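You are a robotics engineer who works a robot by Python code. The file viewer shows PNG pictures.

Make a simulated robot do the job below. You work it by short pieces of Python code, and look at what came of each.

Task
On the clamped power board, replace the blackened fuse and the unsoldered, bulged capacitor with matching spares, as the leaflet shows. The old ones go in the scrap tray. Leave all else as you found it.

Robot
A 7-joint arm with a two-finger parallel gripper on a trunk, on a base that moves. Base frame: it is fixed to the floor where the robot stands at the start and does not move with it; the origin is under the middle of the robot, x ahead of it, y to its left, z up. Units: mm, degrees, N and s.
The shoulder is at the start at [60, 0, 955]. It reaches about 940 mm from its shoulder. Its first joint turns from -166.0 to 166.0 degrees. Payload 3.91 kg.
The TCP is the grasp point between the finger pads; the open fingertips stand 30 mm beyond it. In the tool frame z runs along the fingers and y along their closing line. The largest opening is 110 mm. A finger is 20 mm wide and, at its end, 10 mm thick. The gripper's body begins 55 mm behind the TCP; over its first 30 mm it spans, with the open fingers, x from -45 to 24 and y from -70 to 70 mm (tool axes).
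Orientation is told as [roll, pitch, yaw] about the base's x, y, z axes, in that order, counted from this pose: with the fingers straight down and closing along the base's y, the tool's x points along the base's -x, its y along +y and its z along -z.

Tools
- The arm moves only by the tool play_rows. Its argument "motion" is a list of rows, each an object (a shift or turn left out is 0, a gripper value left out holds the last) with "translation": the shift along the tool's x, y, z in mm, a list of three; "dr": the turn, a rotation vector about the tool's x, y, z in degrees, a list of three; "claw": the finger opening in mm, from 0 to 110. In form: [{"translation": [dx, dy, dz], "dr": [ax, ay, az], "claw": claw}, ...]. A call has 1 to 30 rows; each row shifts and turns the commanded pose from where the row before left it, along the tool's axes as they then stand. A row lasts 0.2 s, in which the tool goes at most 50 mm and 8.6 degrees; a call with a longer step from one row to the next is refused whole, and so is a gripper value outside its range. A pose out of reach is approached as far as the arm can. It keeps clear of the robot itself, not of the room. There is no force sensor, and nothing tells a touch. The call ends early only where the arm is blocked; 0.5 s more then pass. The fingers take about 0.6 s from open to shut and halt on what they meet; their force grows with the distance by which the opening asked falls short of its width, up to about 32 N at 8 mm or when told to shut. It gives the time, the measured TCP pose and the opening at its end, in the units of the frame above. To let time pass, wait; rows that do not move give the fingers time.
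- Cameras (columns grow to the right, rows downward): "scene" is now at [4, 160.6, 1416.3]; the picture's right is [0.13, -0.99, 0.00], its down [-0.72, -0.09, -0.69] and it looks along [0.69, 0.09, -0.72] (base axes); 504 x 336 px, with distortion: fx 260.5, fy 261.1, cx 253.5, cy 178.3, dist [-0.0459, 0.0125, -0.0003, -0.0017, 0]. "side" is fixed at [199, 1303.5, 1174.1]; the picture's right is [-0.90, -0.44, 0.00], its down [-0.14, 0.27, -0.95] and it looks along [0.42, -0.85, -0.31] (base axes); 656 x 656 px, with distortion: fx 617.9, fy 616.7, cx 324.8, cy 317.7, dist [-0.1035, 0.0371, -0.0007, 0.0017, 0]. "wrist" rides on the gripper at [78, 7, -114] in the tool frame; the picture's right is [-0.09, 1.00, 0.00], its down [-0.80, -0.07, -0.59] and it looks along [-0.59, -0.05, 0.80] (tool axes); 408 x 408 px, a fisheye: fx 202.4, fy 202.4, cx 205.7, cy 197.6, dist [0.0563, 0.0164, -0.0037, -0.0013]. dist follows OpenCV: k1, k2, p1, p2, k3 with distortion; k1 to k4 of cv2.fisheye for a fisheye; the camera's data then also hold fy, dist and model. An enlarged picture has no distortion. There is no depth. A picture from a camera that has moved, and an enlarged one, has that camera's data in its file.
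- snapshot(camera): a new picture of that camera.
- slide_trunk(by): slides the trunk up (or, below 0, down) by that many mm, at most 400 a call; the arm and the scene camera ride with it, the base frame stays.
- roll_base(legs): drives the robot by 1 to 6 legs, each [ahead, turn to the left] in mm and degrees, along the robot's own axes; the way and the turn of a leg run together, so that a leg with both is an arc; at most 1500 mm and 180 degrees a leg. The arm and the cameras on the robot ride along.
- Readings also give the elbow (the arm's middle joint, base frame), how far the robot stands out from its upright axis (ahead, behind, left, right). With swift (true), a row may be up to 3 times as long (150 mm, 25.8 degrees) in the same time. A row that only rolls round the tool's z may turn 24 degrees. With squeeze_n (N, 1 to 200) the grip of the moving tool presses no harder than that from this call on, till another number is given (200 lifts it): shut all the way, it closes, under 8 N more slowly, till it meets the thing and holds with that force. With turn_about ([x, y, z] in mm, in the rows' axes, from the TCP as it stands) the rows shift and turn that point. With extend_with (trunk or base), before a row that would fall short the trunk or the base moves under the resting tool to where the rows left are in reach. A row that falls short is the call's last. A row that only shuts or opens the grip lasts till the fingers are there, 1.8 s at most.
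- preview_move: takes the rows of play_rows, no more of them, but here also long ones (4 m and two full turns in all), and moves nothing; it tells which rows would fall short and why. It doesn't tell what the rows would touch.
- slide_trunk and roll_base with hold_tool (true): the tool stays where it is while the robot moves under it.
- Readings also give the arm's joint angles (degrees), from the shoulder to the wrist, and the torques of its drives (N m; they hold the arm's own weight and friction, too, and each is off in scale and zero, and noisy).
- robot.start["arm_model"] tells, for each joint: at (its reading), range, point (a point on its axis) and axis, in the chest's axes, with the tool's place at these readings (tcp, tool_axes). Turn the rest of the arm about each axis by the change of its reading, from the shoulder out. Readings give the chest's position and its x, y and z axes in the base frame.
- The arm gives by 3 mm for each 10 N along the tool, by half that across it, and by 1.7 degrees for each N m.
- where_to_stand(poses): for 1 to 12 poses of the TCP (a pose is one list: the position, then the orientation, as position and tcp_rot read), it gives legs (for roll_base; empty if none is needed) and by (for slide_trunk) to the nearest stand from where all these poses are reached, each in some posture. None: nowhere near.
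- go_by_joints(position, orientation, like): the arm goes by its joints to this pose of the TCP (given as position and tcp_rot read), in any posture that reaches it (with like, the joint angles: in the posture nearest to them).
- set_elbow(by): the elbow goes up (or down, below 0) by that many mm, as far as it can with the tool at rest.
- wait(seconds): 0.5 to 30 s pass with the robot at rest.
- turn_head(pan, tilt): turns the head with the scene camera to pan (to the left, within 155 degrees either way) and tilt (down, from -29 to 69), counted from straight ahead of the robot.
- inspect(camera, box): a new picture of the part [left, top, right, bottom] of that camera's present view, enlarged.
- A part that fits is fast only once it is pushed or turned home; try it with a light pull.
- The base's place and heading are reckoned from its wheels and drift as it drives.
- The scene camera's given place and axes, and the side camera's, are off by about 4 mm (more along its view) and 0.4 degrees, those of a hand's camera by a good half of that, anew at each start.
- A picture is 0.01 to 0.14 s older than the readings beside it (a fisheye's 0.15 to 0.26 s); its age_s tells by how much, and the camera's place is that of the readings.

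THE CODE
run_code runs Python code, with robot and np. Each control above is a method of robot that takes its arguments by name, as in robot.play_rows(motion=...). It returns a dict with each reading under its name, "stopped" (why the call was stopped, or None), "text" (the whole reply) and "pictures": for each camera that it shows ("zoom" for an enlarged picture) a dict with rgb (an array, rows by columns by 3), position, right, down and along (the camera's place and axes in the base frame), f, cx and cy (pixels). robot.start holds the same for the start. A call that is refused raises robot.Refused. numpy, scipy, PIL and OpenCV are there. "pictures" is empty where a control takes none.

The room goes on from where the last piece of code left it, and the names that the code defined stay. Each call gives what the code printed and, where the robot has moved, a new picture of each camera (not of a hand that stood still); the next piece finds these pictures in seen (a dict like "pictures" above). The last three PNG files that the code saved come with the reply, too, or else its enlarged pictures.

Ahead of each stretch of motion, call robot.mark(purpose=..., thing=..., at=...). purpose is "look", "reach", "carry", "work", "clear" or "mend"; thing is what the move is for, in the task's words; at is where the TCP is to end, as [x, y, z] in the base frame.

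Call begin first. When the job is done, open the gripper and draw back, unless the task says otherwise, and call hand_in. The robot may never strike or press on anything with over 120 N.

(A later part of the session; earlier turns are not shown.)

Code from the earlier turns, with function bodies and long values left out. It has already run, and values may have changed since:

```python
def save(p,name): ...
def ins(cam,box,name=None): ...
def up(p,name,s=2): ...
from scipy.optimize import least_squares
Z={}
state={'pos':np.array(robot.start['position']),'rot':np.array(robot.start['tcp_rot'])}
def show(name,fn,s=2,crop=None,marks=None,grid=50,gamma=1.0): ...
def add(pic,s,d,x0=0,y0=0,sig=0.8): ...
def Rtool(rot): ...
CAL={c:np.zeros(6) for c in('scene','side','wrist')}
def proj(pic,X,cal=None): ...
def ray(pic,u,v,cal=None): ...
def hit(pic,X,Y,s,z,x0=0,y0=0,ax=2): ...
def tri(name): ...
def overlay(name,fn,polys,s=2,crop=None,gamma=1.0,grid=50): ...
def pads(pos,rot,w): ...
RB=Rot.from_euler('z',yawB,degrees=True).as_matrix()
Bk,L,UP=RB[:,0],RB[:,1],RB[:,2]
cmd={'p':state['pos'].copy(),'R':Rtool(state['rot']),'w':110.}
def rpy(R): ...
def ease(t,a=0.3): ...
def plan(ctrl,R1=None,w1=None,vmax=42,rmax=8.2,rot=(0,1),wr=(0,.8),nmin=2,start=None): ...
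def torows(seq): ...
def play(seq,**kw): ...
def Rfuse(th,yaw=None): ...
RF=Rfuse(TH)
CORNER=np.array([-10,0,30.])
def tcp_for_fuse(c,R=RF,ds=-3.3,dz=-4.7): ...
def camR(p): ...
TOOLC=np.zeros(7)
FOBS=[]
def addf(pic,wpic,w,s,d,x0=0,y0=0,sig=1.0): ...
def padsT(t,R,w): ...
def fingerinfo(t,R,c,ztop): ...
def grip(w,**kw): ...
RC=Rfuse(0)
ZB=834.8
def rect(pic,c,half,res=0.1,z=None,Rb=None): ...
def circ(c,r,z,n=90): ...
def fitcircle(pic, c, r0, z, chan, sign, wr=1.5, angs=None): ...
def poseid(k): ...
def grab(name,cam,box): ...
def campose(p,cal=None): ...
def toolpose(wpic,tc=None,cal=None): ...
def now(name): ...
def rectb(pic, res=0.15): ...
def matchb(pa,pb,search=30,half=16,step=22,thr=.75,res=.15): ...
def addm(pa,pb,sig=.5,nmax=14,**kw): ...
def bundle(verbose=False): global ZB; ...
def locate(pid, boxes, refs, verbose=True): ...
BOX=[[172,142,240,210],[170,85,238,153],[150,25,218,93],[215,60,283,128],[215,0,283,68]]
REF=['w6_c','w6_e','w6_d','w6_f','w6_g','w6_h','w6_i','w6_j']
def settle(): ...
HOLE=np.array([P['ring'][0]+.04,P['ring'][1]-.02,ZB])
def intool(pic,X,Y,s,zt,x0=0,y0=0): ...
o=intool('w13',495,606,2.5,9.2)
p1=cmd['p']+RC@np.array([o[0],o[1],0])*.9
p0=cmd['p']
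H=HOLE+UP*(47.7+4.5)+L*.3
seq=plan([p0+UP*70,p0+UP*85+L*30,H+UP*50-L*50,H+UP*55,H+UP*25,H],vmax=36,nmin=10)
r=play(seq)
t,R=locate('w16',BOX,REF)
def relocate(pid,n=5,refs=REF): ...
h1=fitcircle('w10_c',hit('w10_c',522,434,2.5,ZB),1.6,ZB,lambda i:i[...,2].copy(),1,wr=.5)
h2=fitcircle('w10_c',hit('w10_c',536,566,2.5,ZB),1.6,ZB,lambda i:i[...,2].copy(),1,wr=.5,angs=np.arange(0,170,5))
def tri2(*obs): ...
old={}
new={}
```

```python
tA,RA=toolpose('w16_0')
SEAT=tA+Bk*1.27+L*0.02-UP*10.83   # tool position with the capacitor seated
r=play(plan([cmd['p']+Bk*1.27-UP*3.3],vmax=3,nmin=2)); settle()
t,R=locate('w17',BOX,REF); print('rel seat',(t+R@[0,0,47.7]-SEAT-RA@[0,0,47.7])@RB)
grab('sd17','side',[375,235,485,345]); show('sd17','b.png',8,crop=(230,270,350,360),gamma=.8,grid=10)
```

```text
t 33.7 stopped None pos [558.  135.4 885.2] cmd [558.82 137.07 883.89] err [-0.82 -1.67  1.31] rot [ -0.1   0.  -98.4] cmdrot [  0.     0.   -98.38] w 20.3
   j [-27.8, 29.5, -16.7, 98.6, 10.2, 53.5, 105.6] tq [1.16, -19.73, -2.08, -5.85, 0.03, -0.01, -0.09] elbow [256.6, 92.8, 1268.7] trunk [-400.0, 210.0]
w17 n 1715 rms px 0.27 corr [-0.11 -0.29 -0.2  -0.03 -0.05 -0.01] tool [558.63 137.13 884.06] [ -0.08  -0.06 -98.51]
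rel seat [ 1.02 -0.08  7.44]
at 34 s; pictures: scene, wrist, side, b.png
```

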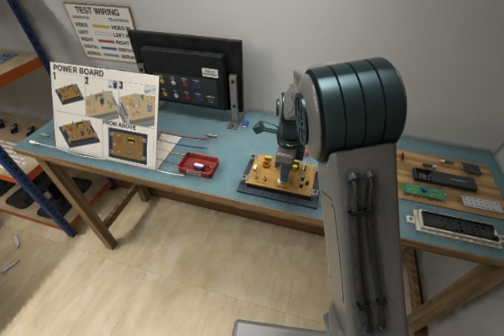

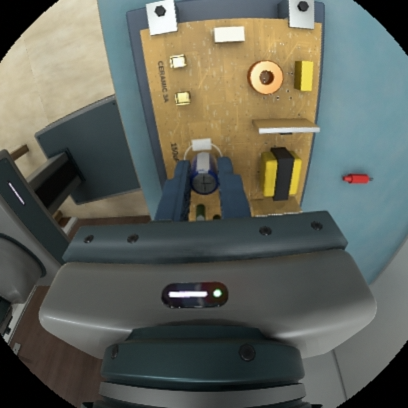

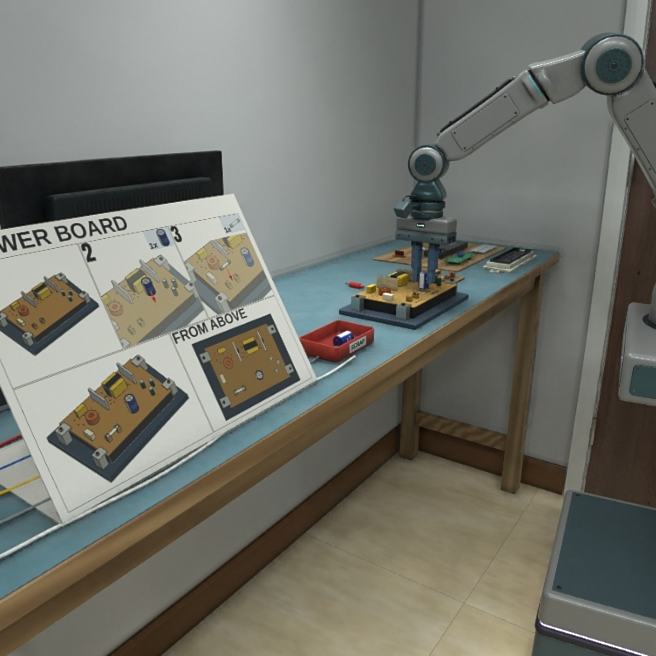

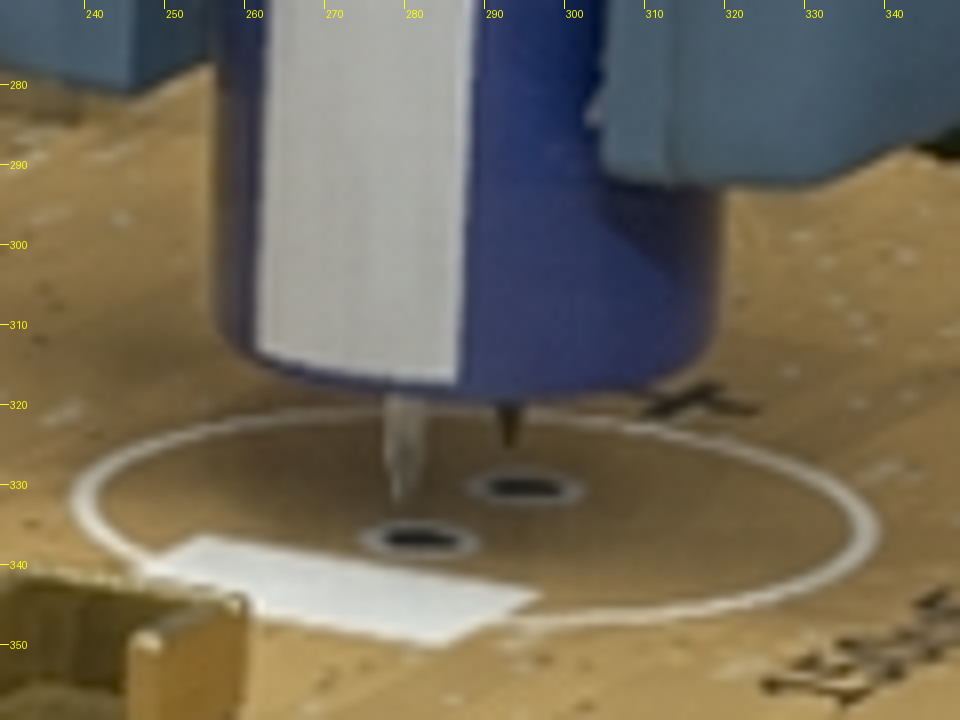

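```python
robot.mark(purpose='work',thing='spare capacitor 150uF 450V',at=[round(float(x),1) for x in SEAT])
p0=cmd['p']
seq=[dict(p=p0-Bk*.7-UP*.6,R=RC,w=0.),dict(p=p0-Bk*.8-UP*2.2,R=RC,w=0.),dict(p=p0-Bk*.8-UP*4,R=RC,w=0.)]
r=play(seq); settle()
t,R=locate('w18',BOX,REF); print('rel seat',(t+R@[0,0,47.7]-SEAT-RA@[0,0,47.7])@RB)
grab('sd18','side',[375,235,485,345]); show('sd18','b.png',8,crop=(230,270,350,360),gamma=.8,grid=10); show('w18_0','a.png',2.5)
```

```text
t 35.3 stopped None pos [556.5 136.8 881. ] cmd [558.03 137.18 879.89] err [-1.53 -0.38  1.11] rot [  0.   -0.1 -98.4] cmdrot [  0.     0.   -98.38] w 20.3
   j [-28.0, 29.6, -16.7, 98.9, 10.2, 53.0, 105.7] tq [0.94, -18.13, -1.3, -5.02, 0.27, 0.09, -0.13] elbow [260.5, 92.6, 1268.1] trunk [-400.0, 210.0]
w18 n 1684 rms px 0.28 corr [ 0.88 -0.43 -0.57 -0.09  0.05  0.02] tool [557.62 137.41 881.54] [ -0.04  -0.12 -98.52]
rel seat [0.01 0.   4.92]
at 36 s; pictures: scene, wrist, side, b.png, a.png
```

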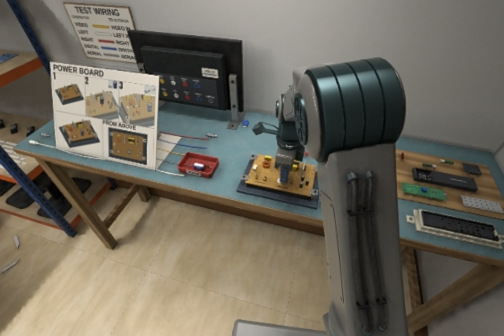

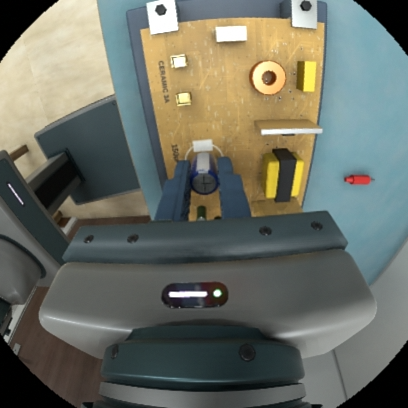

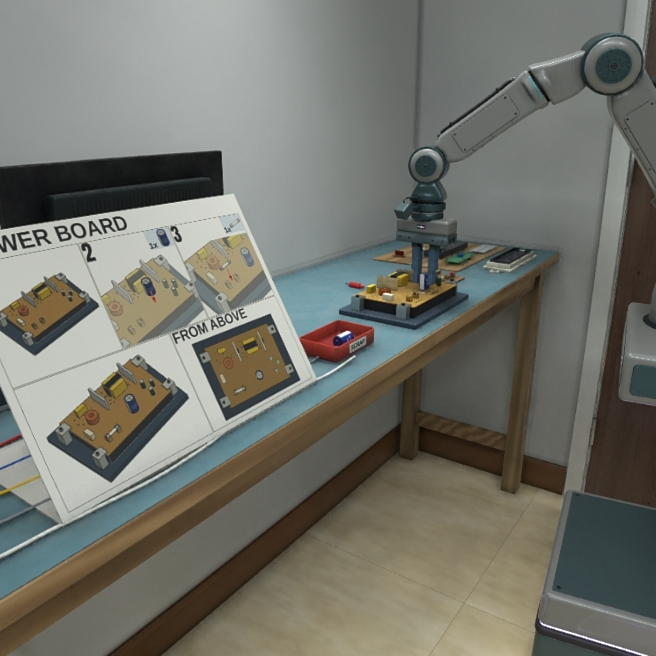

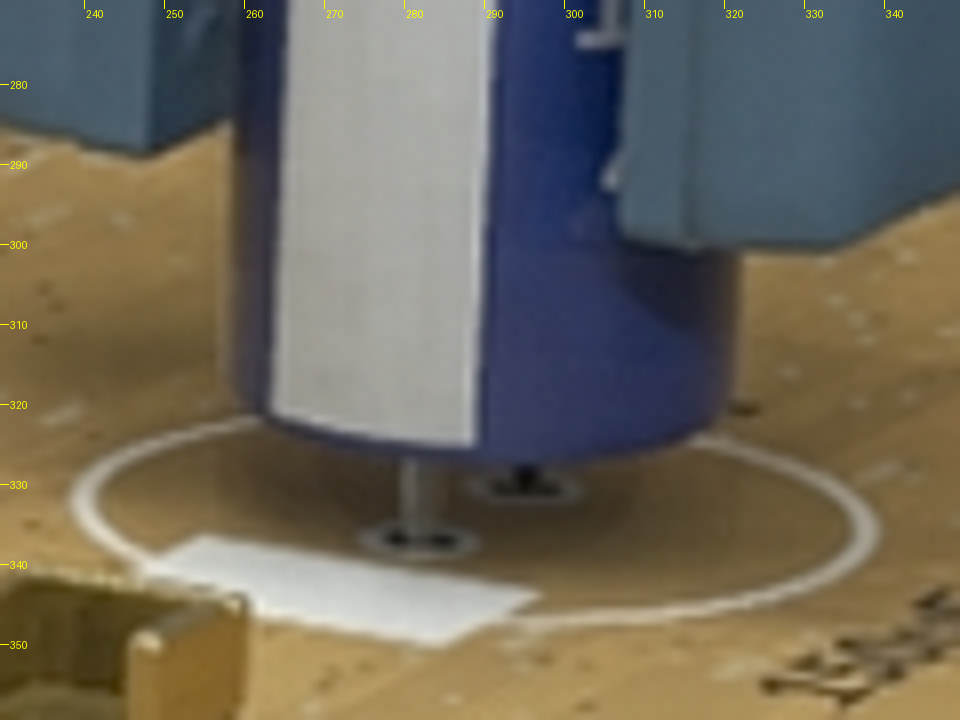

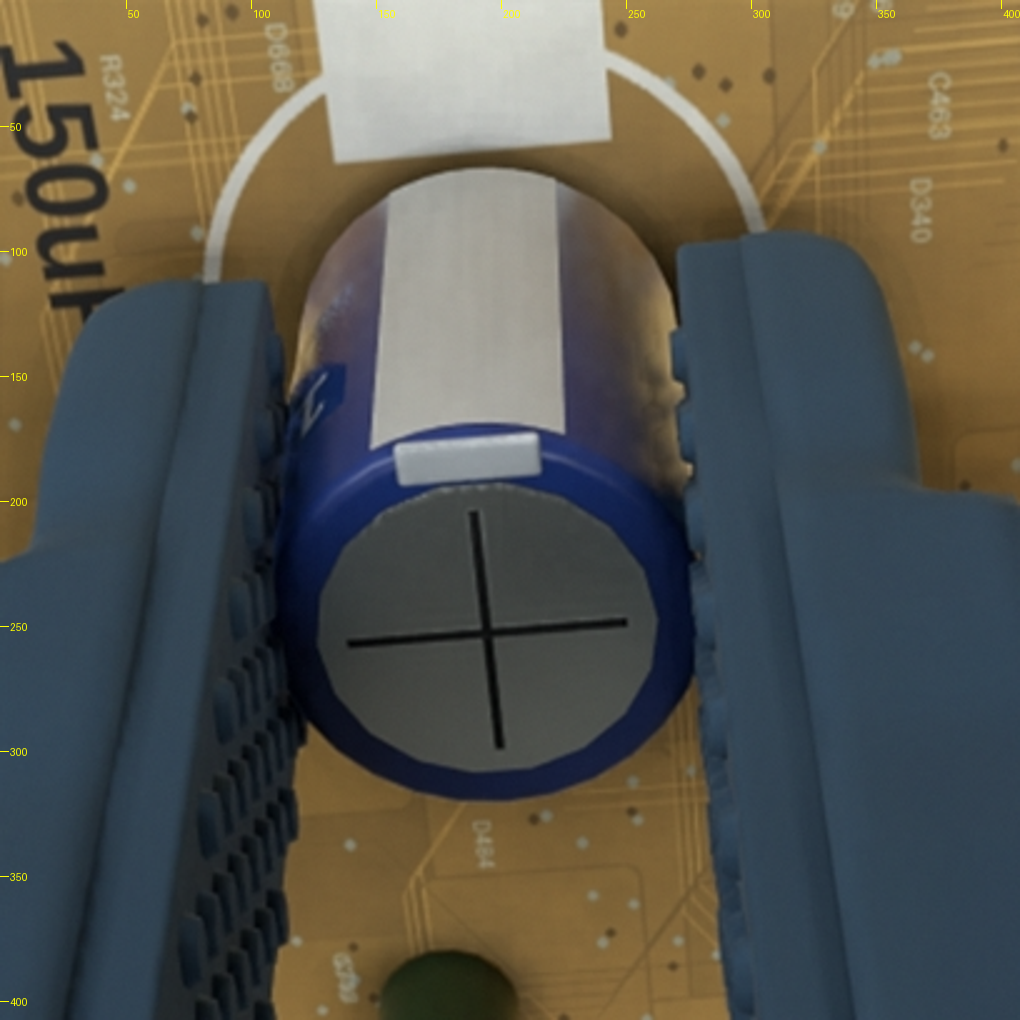

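```python
tgt=cmd['p'].copy(); tgt[2]=SEAT[2]-5.0
r=play(plan([tgt],vmax=2.2)); settle()
t,R=locate('w19',BOX,REF); print('rel seat',(t+R@[0,0,47.7]-SEAT-RA@[0,0,47.7])@RB, state['r']['joint torques'])
grab('sd19','side',[375,235,485,345]); show('sd19','b.png',6,crop=(220,220,380,370),gamma=.8,grid=10); show('w19_0','a.png',2.5)
```

```text
t 36.8 stopped None pos [558.  137.2 877.4] cmd [558.03 137.18 871.62] err [-0.03  0.02  5.78] rot [  0.1   0.  -98.5] cmdrot [  0.     0.   -98.38] w 20.3
   j [-27.8, 30.1, -16.6, 99.2, 10.4, 52.2, 105.5] tq [1.16, -13.66, -0.94, -2.91, 0.25, -0.41, -0.11] elbow [259.9, 93.4, 1267.4] trunk [-400.0, 210.0]
w19 n 1618 rms px 0.27 corr [-0.74 -0.74 -0.61 -0.09 -0.01 -0.  ] tool [557.58 137.69 876.36] [  0.06  -0.02 -98.49]
rel seat [ 0.02  0.35 -0.26] [1.59, -14.15, -2.17, -2.57, -0.23, -0.26, -0.06]
at 37 s; pictures: scene, wrist, side, b.png, a.png
```

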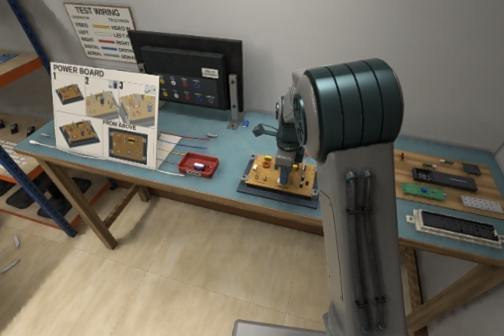

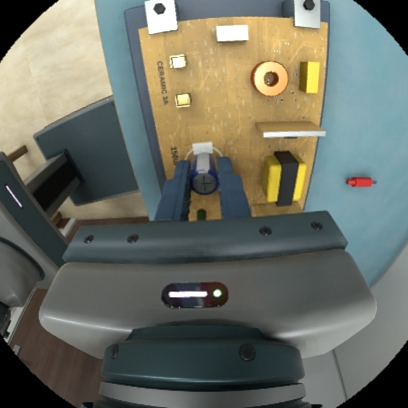

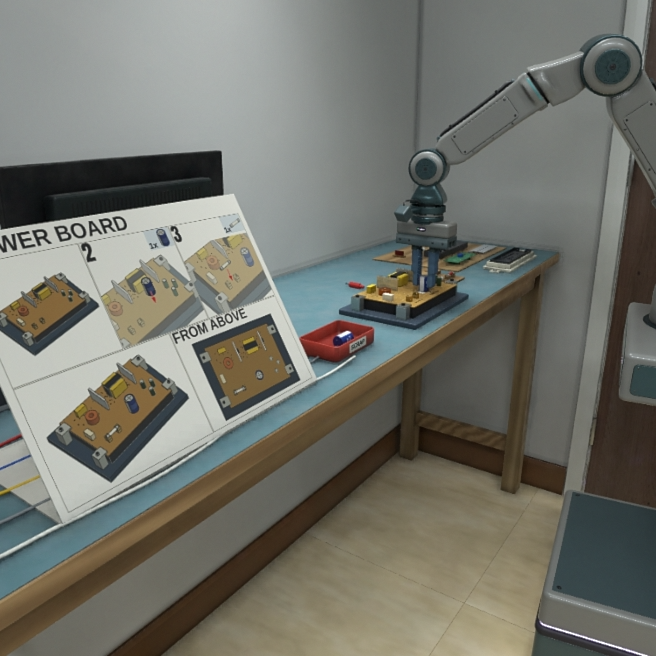

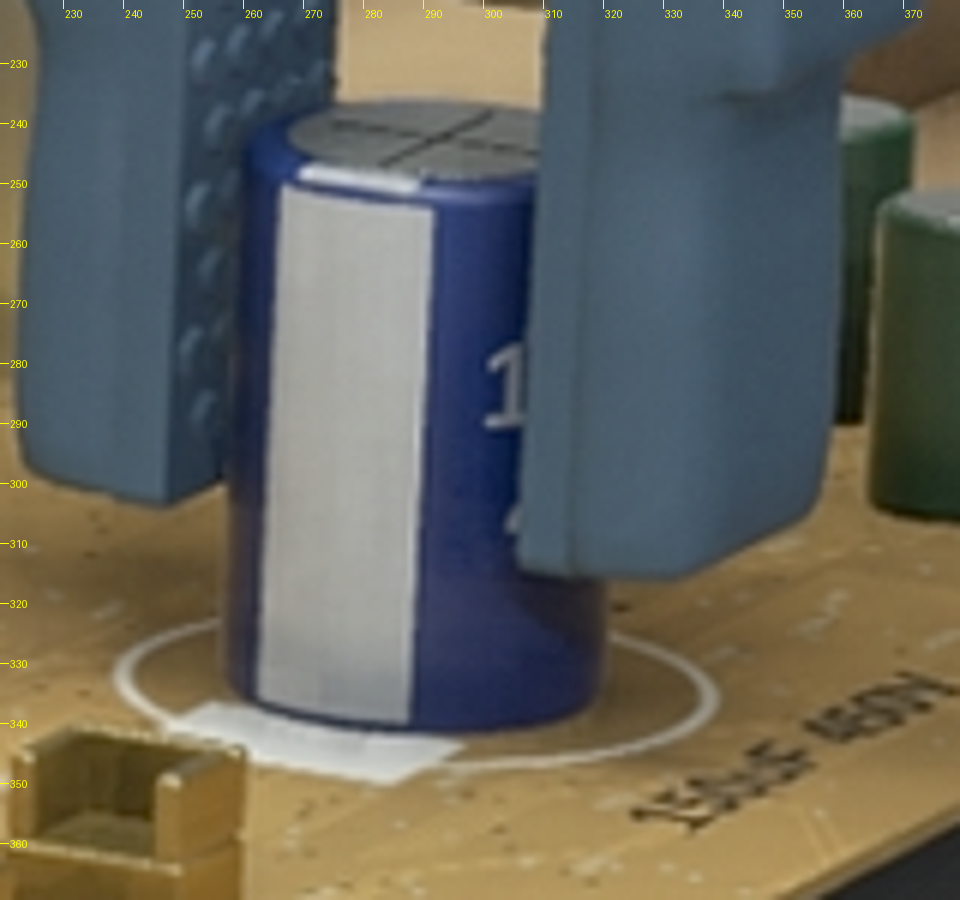

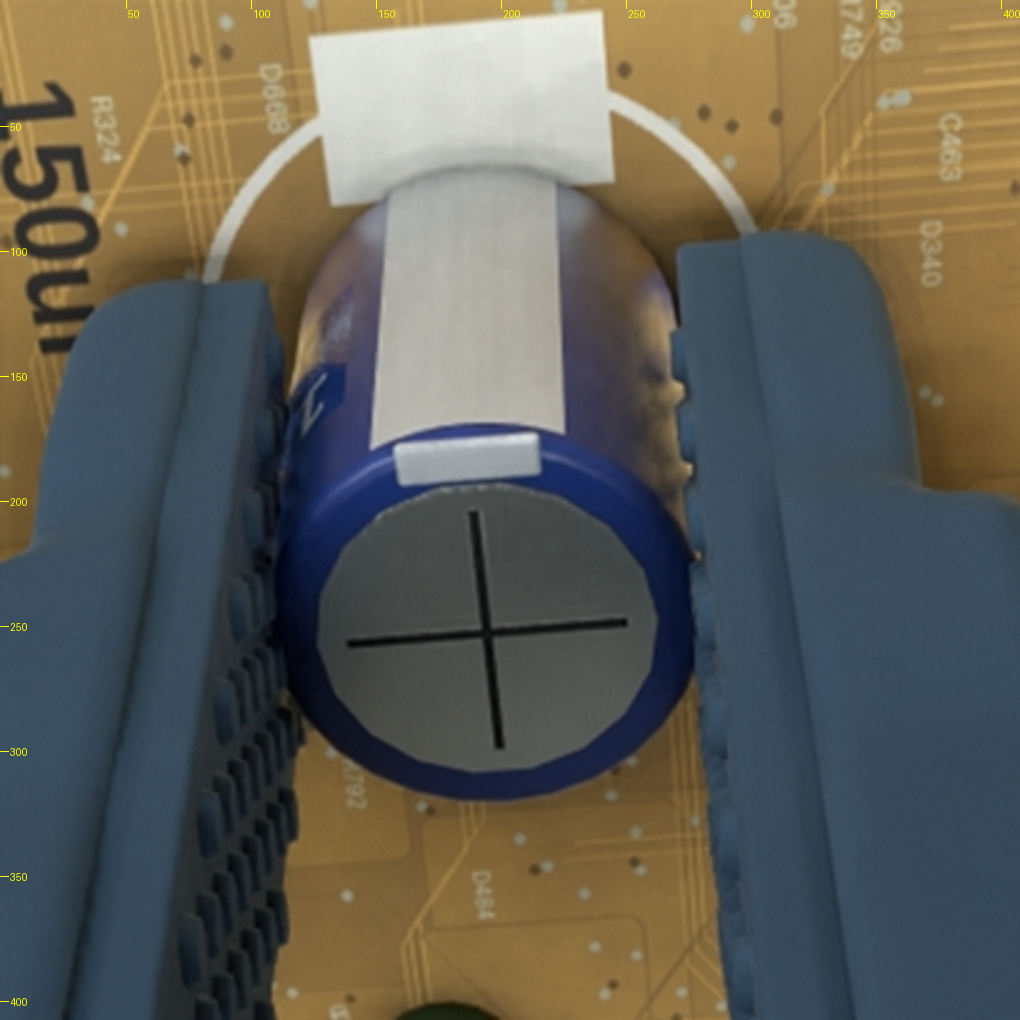

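```python
tgt=cmd['p'].copy(); tgt[2]=877.7
robot.mark(purpose='work',thing='spare capacitor 150uF 450V',at=[round(float(x),1) for x in tgt])
r=play(plan([tgt],vmax=3)); settle()
t,R=locate('w20',BOX,REF); print('rel seat',(t+R@[0,0,47.7]-SEAT-RA@[0,0,47.7])@RB, state['r']['joint torques'])
grab('sd20','side',[375,235,485,345]); show('sd20','b.png',6,crop=(220,220,380,370),gamma=.8,grid=10)
```

```text
t 38.2 stopped None pos [558.1 137.2 877.4] cmd [558.03 137.18 877.7 ] err [ 0.07  0.02 -0.3 ] rot [ -0.1  -0.1 -98.6] cmdrot [  0.     0.   -98.38] w 20.3
   j [-27.8, 29.9, -16.6, 99.2, 10.4, 52.4, 105.4] tq [1.87, -22.95, -2.77, -6.83, -0.19, 0.11, -0.09] elbow [259.9, 93.4, 1267.4] trunk [-400.0, 210.0]
w20 n 1626 rms px 0.27 corr [ 0.4  -1.02  0.79  0.01  0.09 -0.1 ] tool [557.76 137.62 876.42] [ -0.19   0.03 -98.49]
rel seat [ 0.    0.35 -0.2 ] [2.37, -22.49, -3.73, -6.88, -0.36, -0.11, -0.11]
at 39 s; pictures: scene, wrist, side, b.png
```

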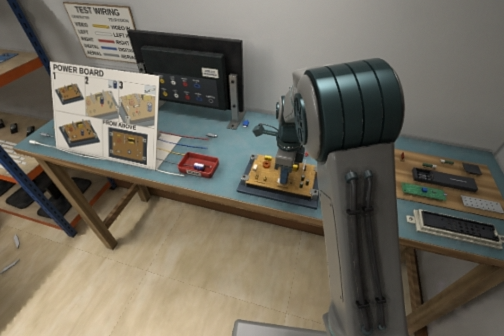

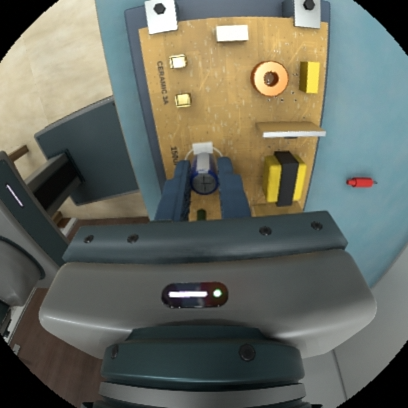

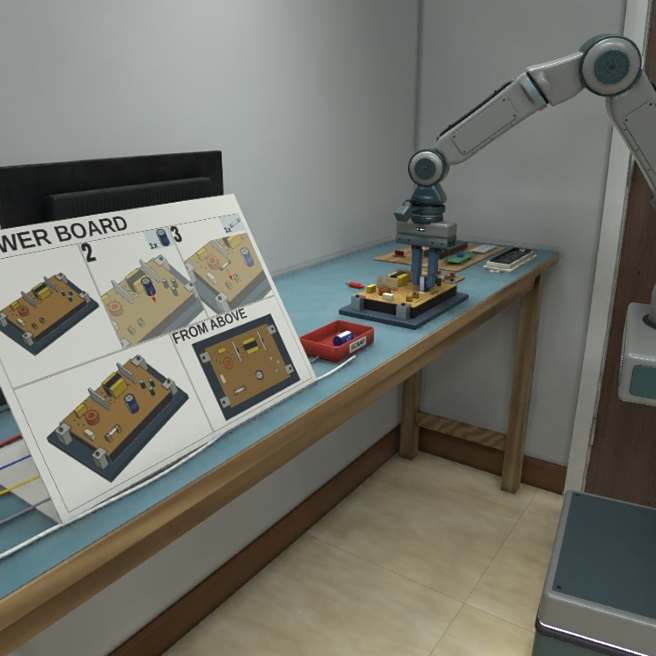

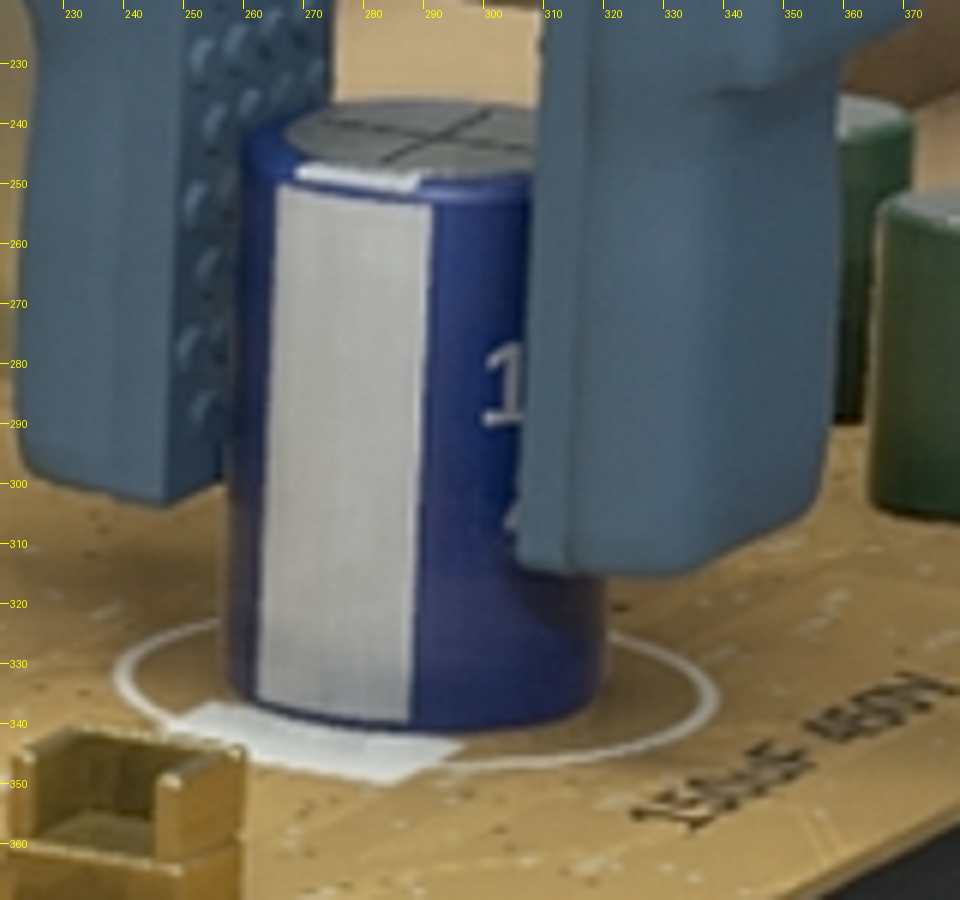

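```python
robot.mark(purpose='clear',thing='spare capacitor 150uF 450V',at=[round(float(x),1) for x in cmd['p']])
r=grip(34)
Fnew=np.array([577.4,-45.8,815.3]); G=tcp_for_fuse(Fnew); H=G+UP*22
robot.mark(purpose='reach',thing='spare ceramic fuse',at=[round(float(x),1) for x in G])
p0=cmd['p']
seq=plan([p0+UP*55,p0+UP*70-L*15,H+UP*85+L*30,H+UP*45,H],RF,17,vmax=36,rot=(.25,.85),wr=(.4,.85),nmin=11)
for s in seq: print((s['p']+s['R']@CORNER).round(0),end=' ')
r=play(seq); settle()
t,R=now('w21'); print(t,rpy(R)); show('w21','a.png',2.5)
grab('sc21','scene',[240,148,324,204]); show('sc21','b.png',2)
grab('sd21','side',[375,225,485,335]); show('sd21','c.png',3.5,crop=(220,140,520,430),gamma=.8)
```

```text
t 39.4 stopped None pos [556.4 136.9 878.3] cmd [558.03 137.18 877.7 ] err [-1.63 -0.28  0.6 ] rot [ -0.1   0.2 -98.5] cmdrot [  0.     0.   -98.38] w 34.5
   j [-27.7, 29.8, -16.5, 99.2, 10.5, 52.6, 105.3] tq [0.78, -19.7, -2.2, -5.36, 0.03, -0.04, -0.16] elbow [261.4, 92.6, 1266.6] trunk [-400.0, 210.0]
[557. 127. 855.] [557. 124. 874.] [558. 105. 895.] [562.  78. 903.] [566.  51. 904.] [570.  23. 900.] [573.  -3. 893.] [576. -27. 879.] [577. -43. 859.] [577. -49. 840.] [577. -49. 833.] t 42.0 stopped None pos [573.8 -56.2 864.1] cmd [575.84 -56.4  863.34] err [-2.04  0.2   0.76] rot [  0.1  32.  -98.4] cmdrot [  0.    32.   -98.38] w 17.6
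   j [11.1, 34.3, -9.6, 99.1, 42.8, 61.8, 53.1] tq [0.96, -21.24, -1.65, -4.79, 0.38, 0.31, -0.04] elbow [300.8, -52.7, 1248.3] trunk [-400.0, 210.0]
[575.39 -57.15 863.87] [  0.18  31.96 -98.47]
at 42 s; pictures: scene, wrist, side, a.png, b.png, c.png
```

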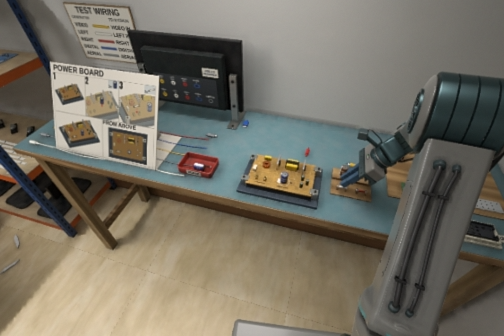

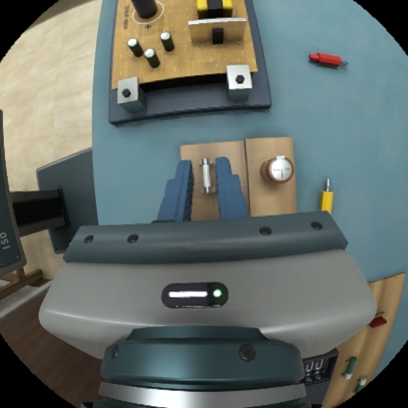

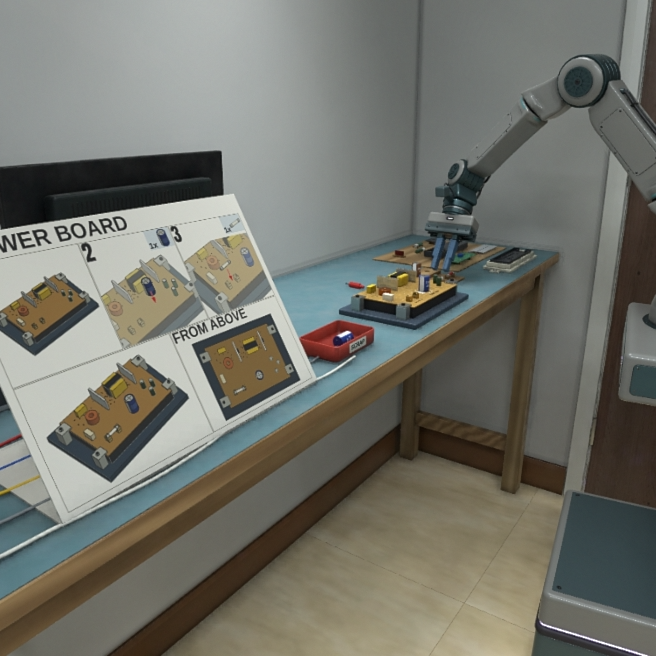

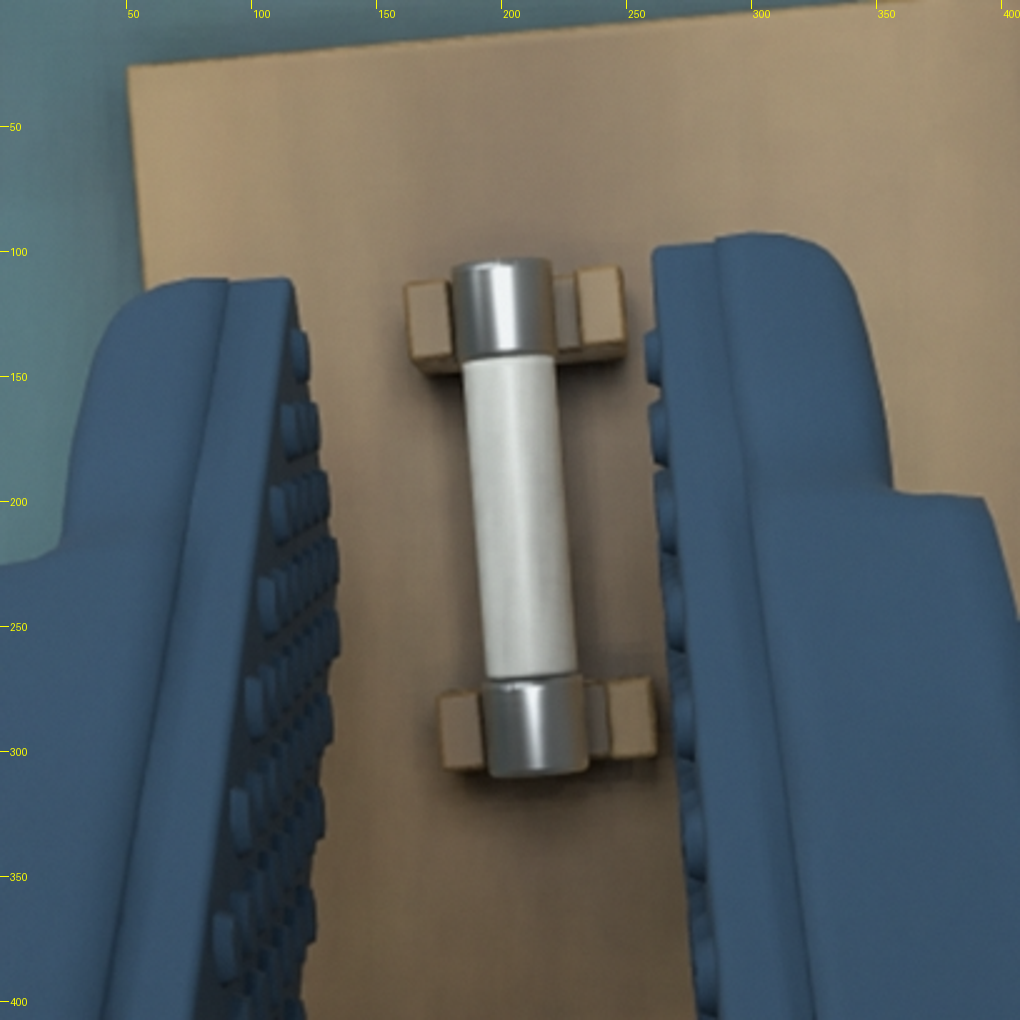

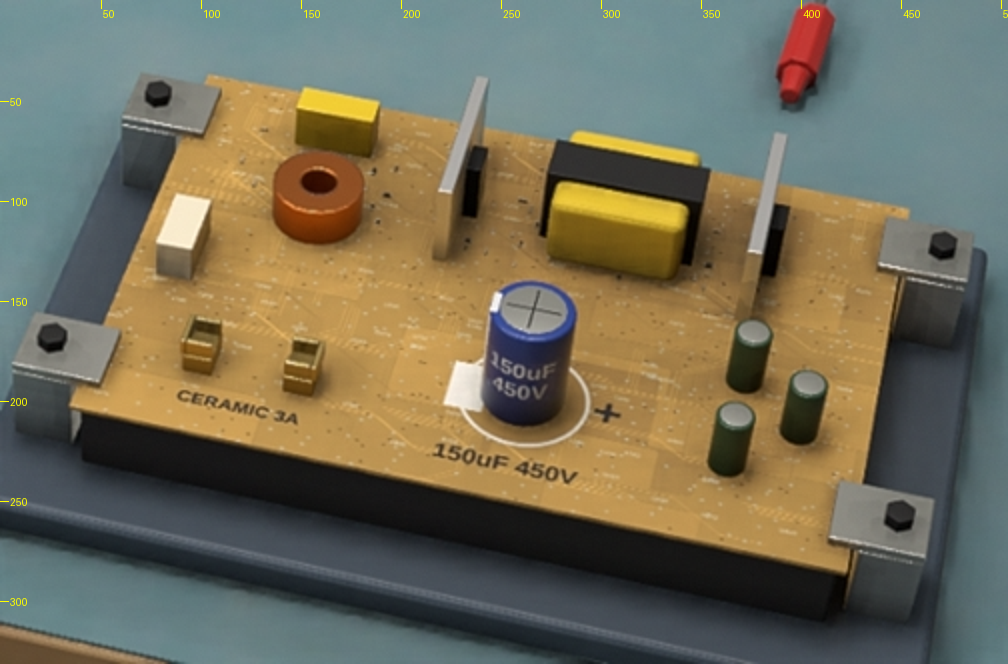

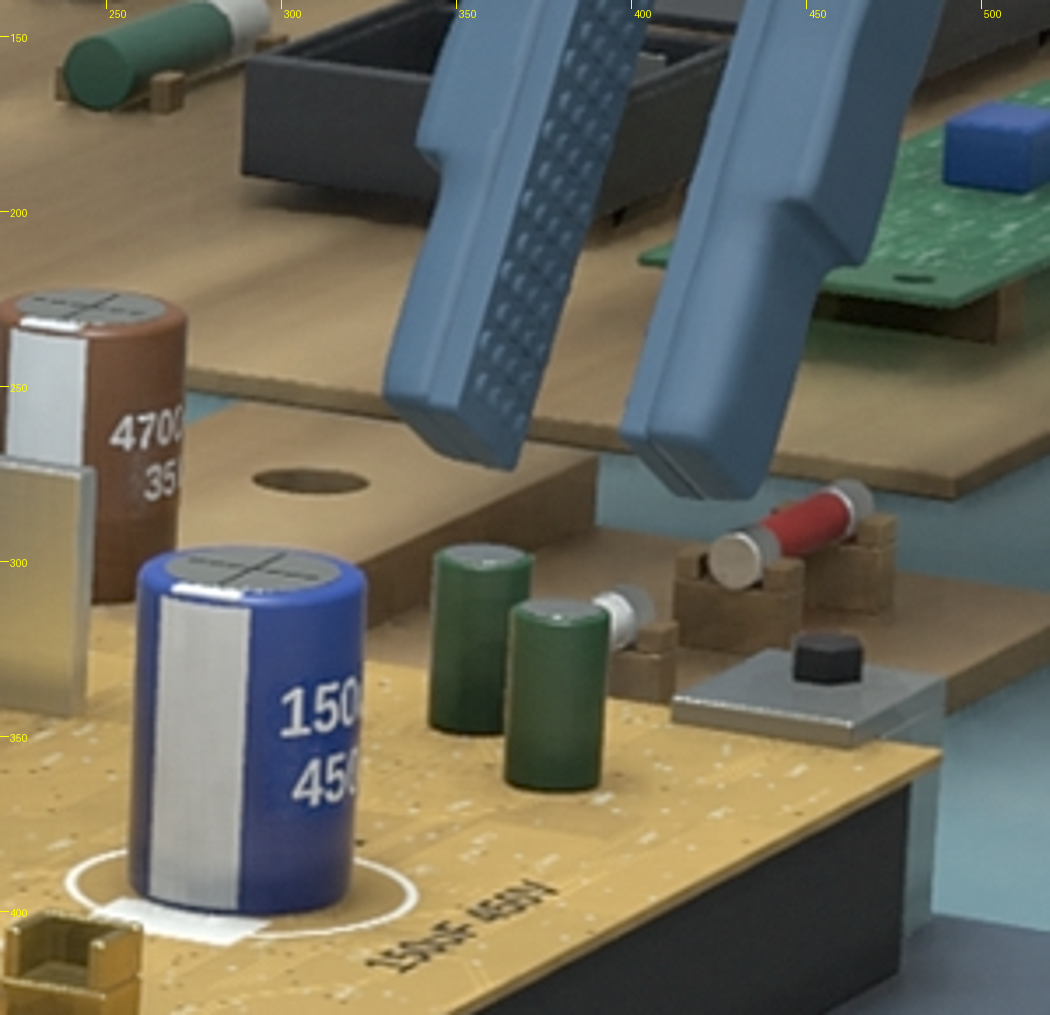

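```python
addf('sd21','w21',17.3,3.5,{(1,1):(458,408),(1,-1):(620,437)},220,140,1.0)
Z['w21']['pose']='w21'
# hand height from the side camera
def fitpose_side(pid,pic):
    oo=[o for o in FOBS if o[0]==pic]
    def f(x):
        CAL[pid]=x; t,R=toolpose(oo[0][1])
        r=[x/np.array([.7,.7,.7,.1,.1,.1]),(t-state['pos'])/.8,(t-cmd['p'])/.6]
        for o in oo: r.append((proj(pic,t+R@np.array([10*o[3],o[4]*(o[2]/2+TOOLC[6]),30]))-o[5:7])/o[7])
        return np.concatenate(r)
    CAL[pid]=least_squares(f,np.zeros(6)).x
fitpose_side('w21','sd21'); t,R=toolpose('w21'); print(t,rpy(R))
C,d=ray('sd21',735/3.5-.5+220,559/3.5-.5+140); e=np.array([577.4,-45.8,0])-L*44; s=((e-C)@L)/(d@L); print('red end',C+s*d)
a=hit('w21',504,308,2.5,815.3); b=hit('w21',536,724,2.5,815.3); Fnew=(a+b)/2; d=a-b
print(Fnew,np.linalg.norm(d),np.degrees(np.arctan2(-d[0],d[1])))
G=tcp_for_fuse(Fnew,R,dz=-4.5); print((G-t)@RB)
```

```text
[574.86 -56.66 863.52] [  0.15  31.97 -98.48]
red end [570.66 -89.28 816.03]
[577.24 -45.15 815.3 ] 26.18903924710441 -8.41350279037809
[  0.58   1.04 -21.98]
at 42 s; pictures: none, as the robot has not moved
```

```python
Fnew[2]=815.7; G=tcp_for_fuse(Fnew,R,dz=-4.5); tgt=cmd['p']+(G-t)-Bk*.3
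r=play(plan([tgt+UP*12,tgt],None,None,vmax=10)); settle()
t,R=now('w22'); print(t,rpy(R)); show('w22','a.png',2.5)
grab('sd22','side',[375,225,485,335]); overlay('sd22','c.png',padsT(t,R,17.3),5,crop=(330,230,500,370),gamma=.8)
grab('sc22','scene',[315,150,399,206]); overlay('sc22','b.png',padsT(t,R,17.3),5,crop=(80,130,260,280),gamma=.8)
```

```text
t 43.5 stopped None pos [574.9 -55.4 840.6] cmd [576.26 -55.42 841.76] err [-1.36  0.02 -1.16] rot [  0.1  32.  -98.4] cmdrot [  0.    32.   -98.38] w 17.6
   j [11.4, 36.3, -9.0, 99.9, 43.9, 59.5, 51.2] tq [1.5, -21.57, -0.73, -5.21, 0.56, 0.29, -0.11] elbow [308.4, -56.4, 1238.5] trunk [-400.0, 210.0]
[575.16 -56.24 840.77] [  0.17  31.93 -98.34]
at 44 s; pictures: scene, wrist, side, a.png, c.png, b.png
```

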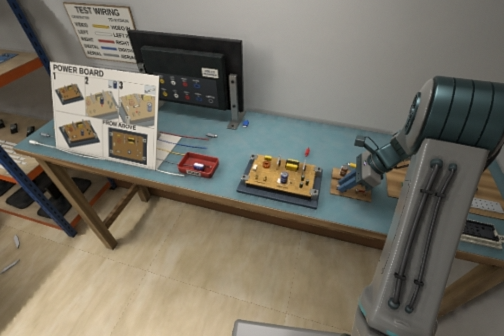

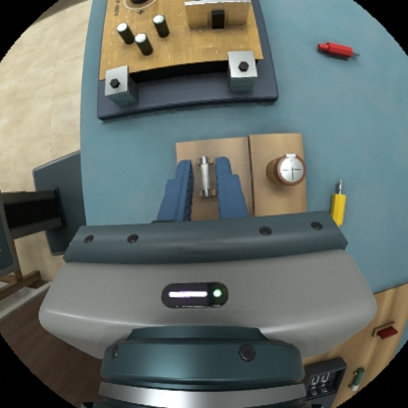

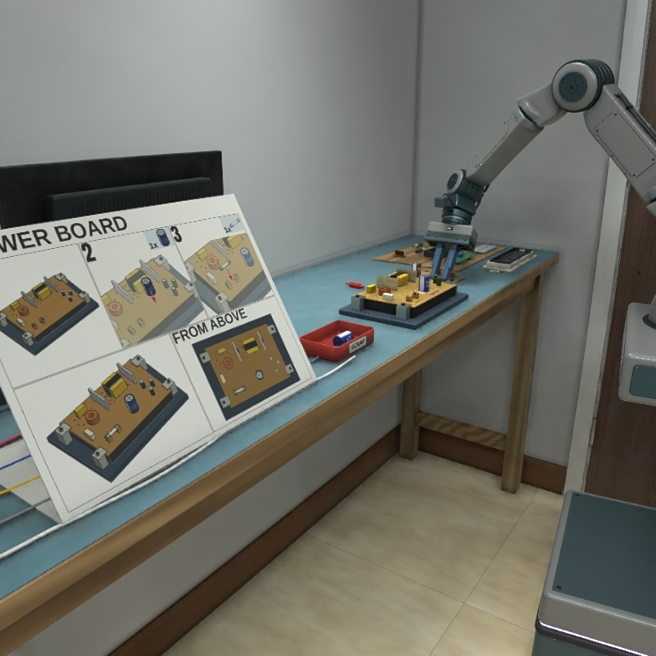

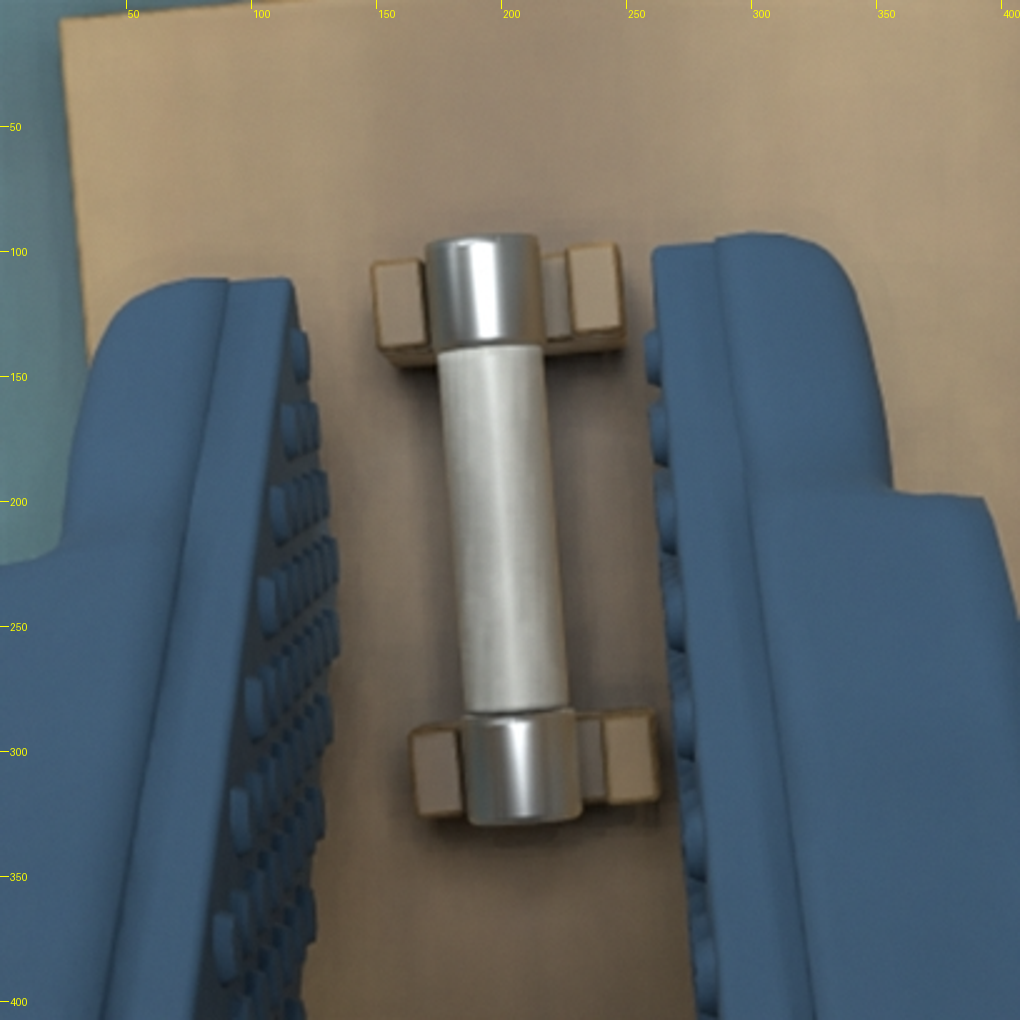

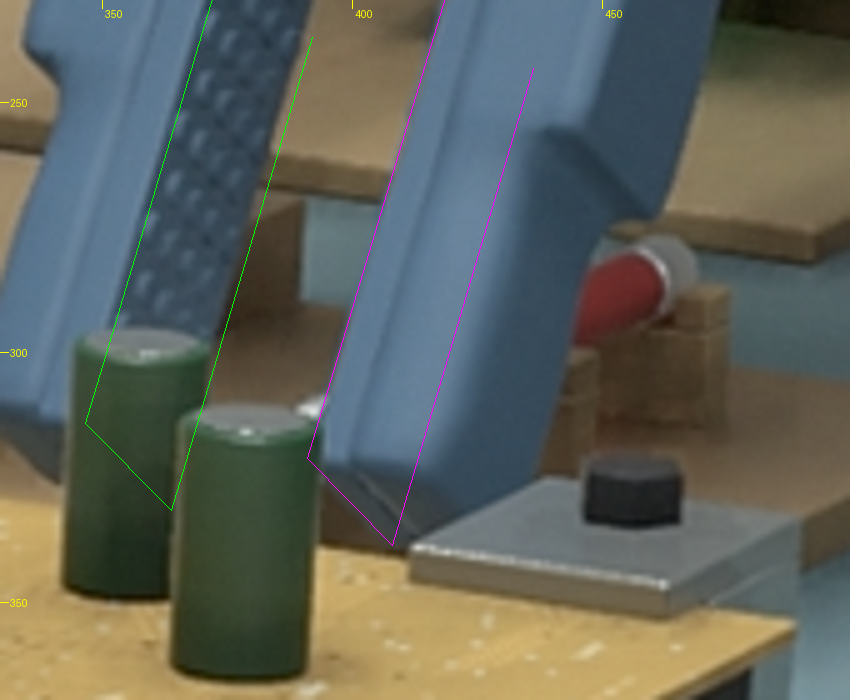

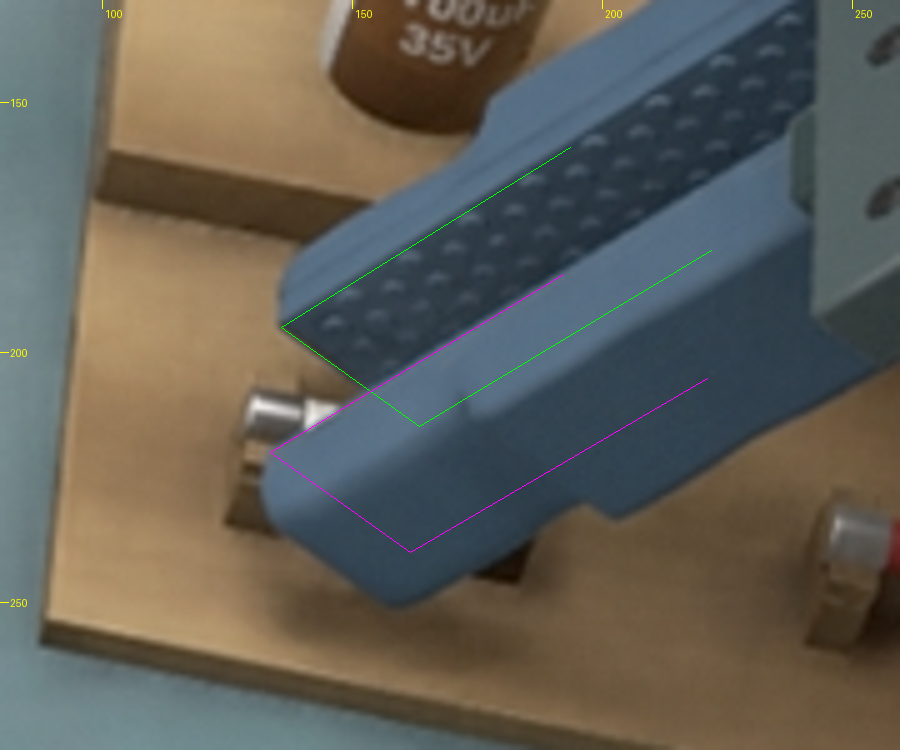

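```python
def fuse_rel(pic,a,b,s,Lf):
    # a,b: the middle of the end edges on top of the caps; height from the known length
    t,R=toolpose(pic); z=least_squares(lambda z:np.linalg.norm(hit(pic,*a,s,z[0])-hit(pic,*b,s,z[0]))-Lf,[t[2]-23]).x[0]
    A,B=hit(pic,*a,s,z),hit(pic,*b,s,z); c=(A+B)/2-UP*3.1
    print(pic,'centre',c,'in tool',R.T@(c-t)); return c,t,R
t2,R2=toolpose('w2'); Lf=np.linalg.norm(hit('w2',483,219,2.5,847.15)-hit('w2',521,805,2.5,847.15)); print('len',Lf)
for args in (('w2',(483,219),(521,805),2.5),('w21',(501,260),(539,775),2.5),('w22',(482,235),(526,824),2.5)):
    c,t,R=fuse_rel(*args,Lf); fingerinfo(t,R,c,c[2]+1.9)
```

```text
len 31.871136949542485
w2 centre [557.95 207.83 844.05] in tool [-4.43  0.57 27.95]
corner rel (back,left,up) [-0.57 -3.64 -4.68] depth 6.58 span at wall top -7.75 6.9
w21 centre [577.32 -45.4  815.34] in tool [-15.76   0.64  46.97]
corner rel (back,left,up) [-0.69 -4.09 17.44] depth -15.54 span at wall top 5.61 -28.99
w22 centre [577.33 -46.42 815.77] in tool [-4.71  0.64 26.53]
corner rel (back,left,up) [-0.63 -2.66 -5.75] depth 7.65 span at wall top -7.42 9.61
at 44 s; pictures: none, as the robot has not moved
```

```python
p1=cmd['p']+UP*1.4-L*.6+Bk*.3
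r=play([dict(p=p1,R=RF,w=13.),dict(p=p1,R=RF,w=0.)],squeeze_n=28)
t,R=now('w23'); print(t,rpy(R)); show('w23','a.png',2.5)
```

```text
t 44.8 stopped None pos [575.6 -56.9 843.5] cmd [576.47 -56.05 843.16] err [-0.87 -0.85  0.34] rot [  0.1  32.  -98.4] cmdrot [  0.    32.   -98.38] w 4.9
   j [11.5, 36.2, -9.1, 99.7, 43.7, 59.9, 51.4] tq [1.15, -20.91, -1.21, -5.19, 0.47, 0.34, -0.12] elbow [310.5, -55.8, 1238.5] trunk [-400.0, 210.0]
[577.09 -57.21 844.27] [  0.12  31.98 -98.32]
at 45 s; pictures: scene, wrist, side, a.png
```

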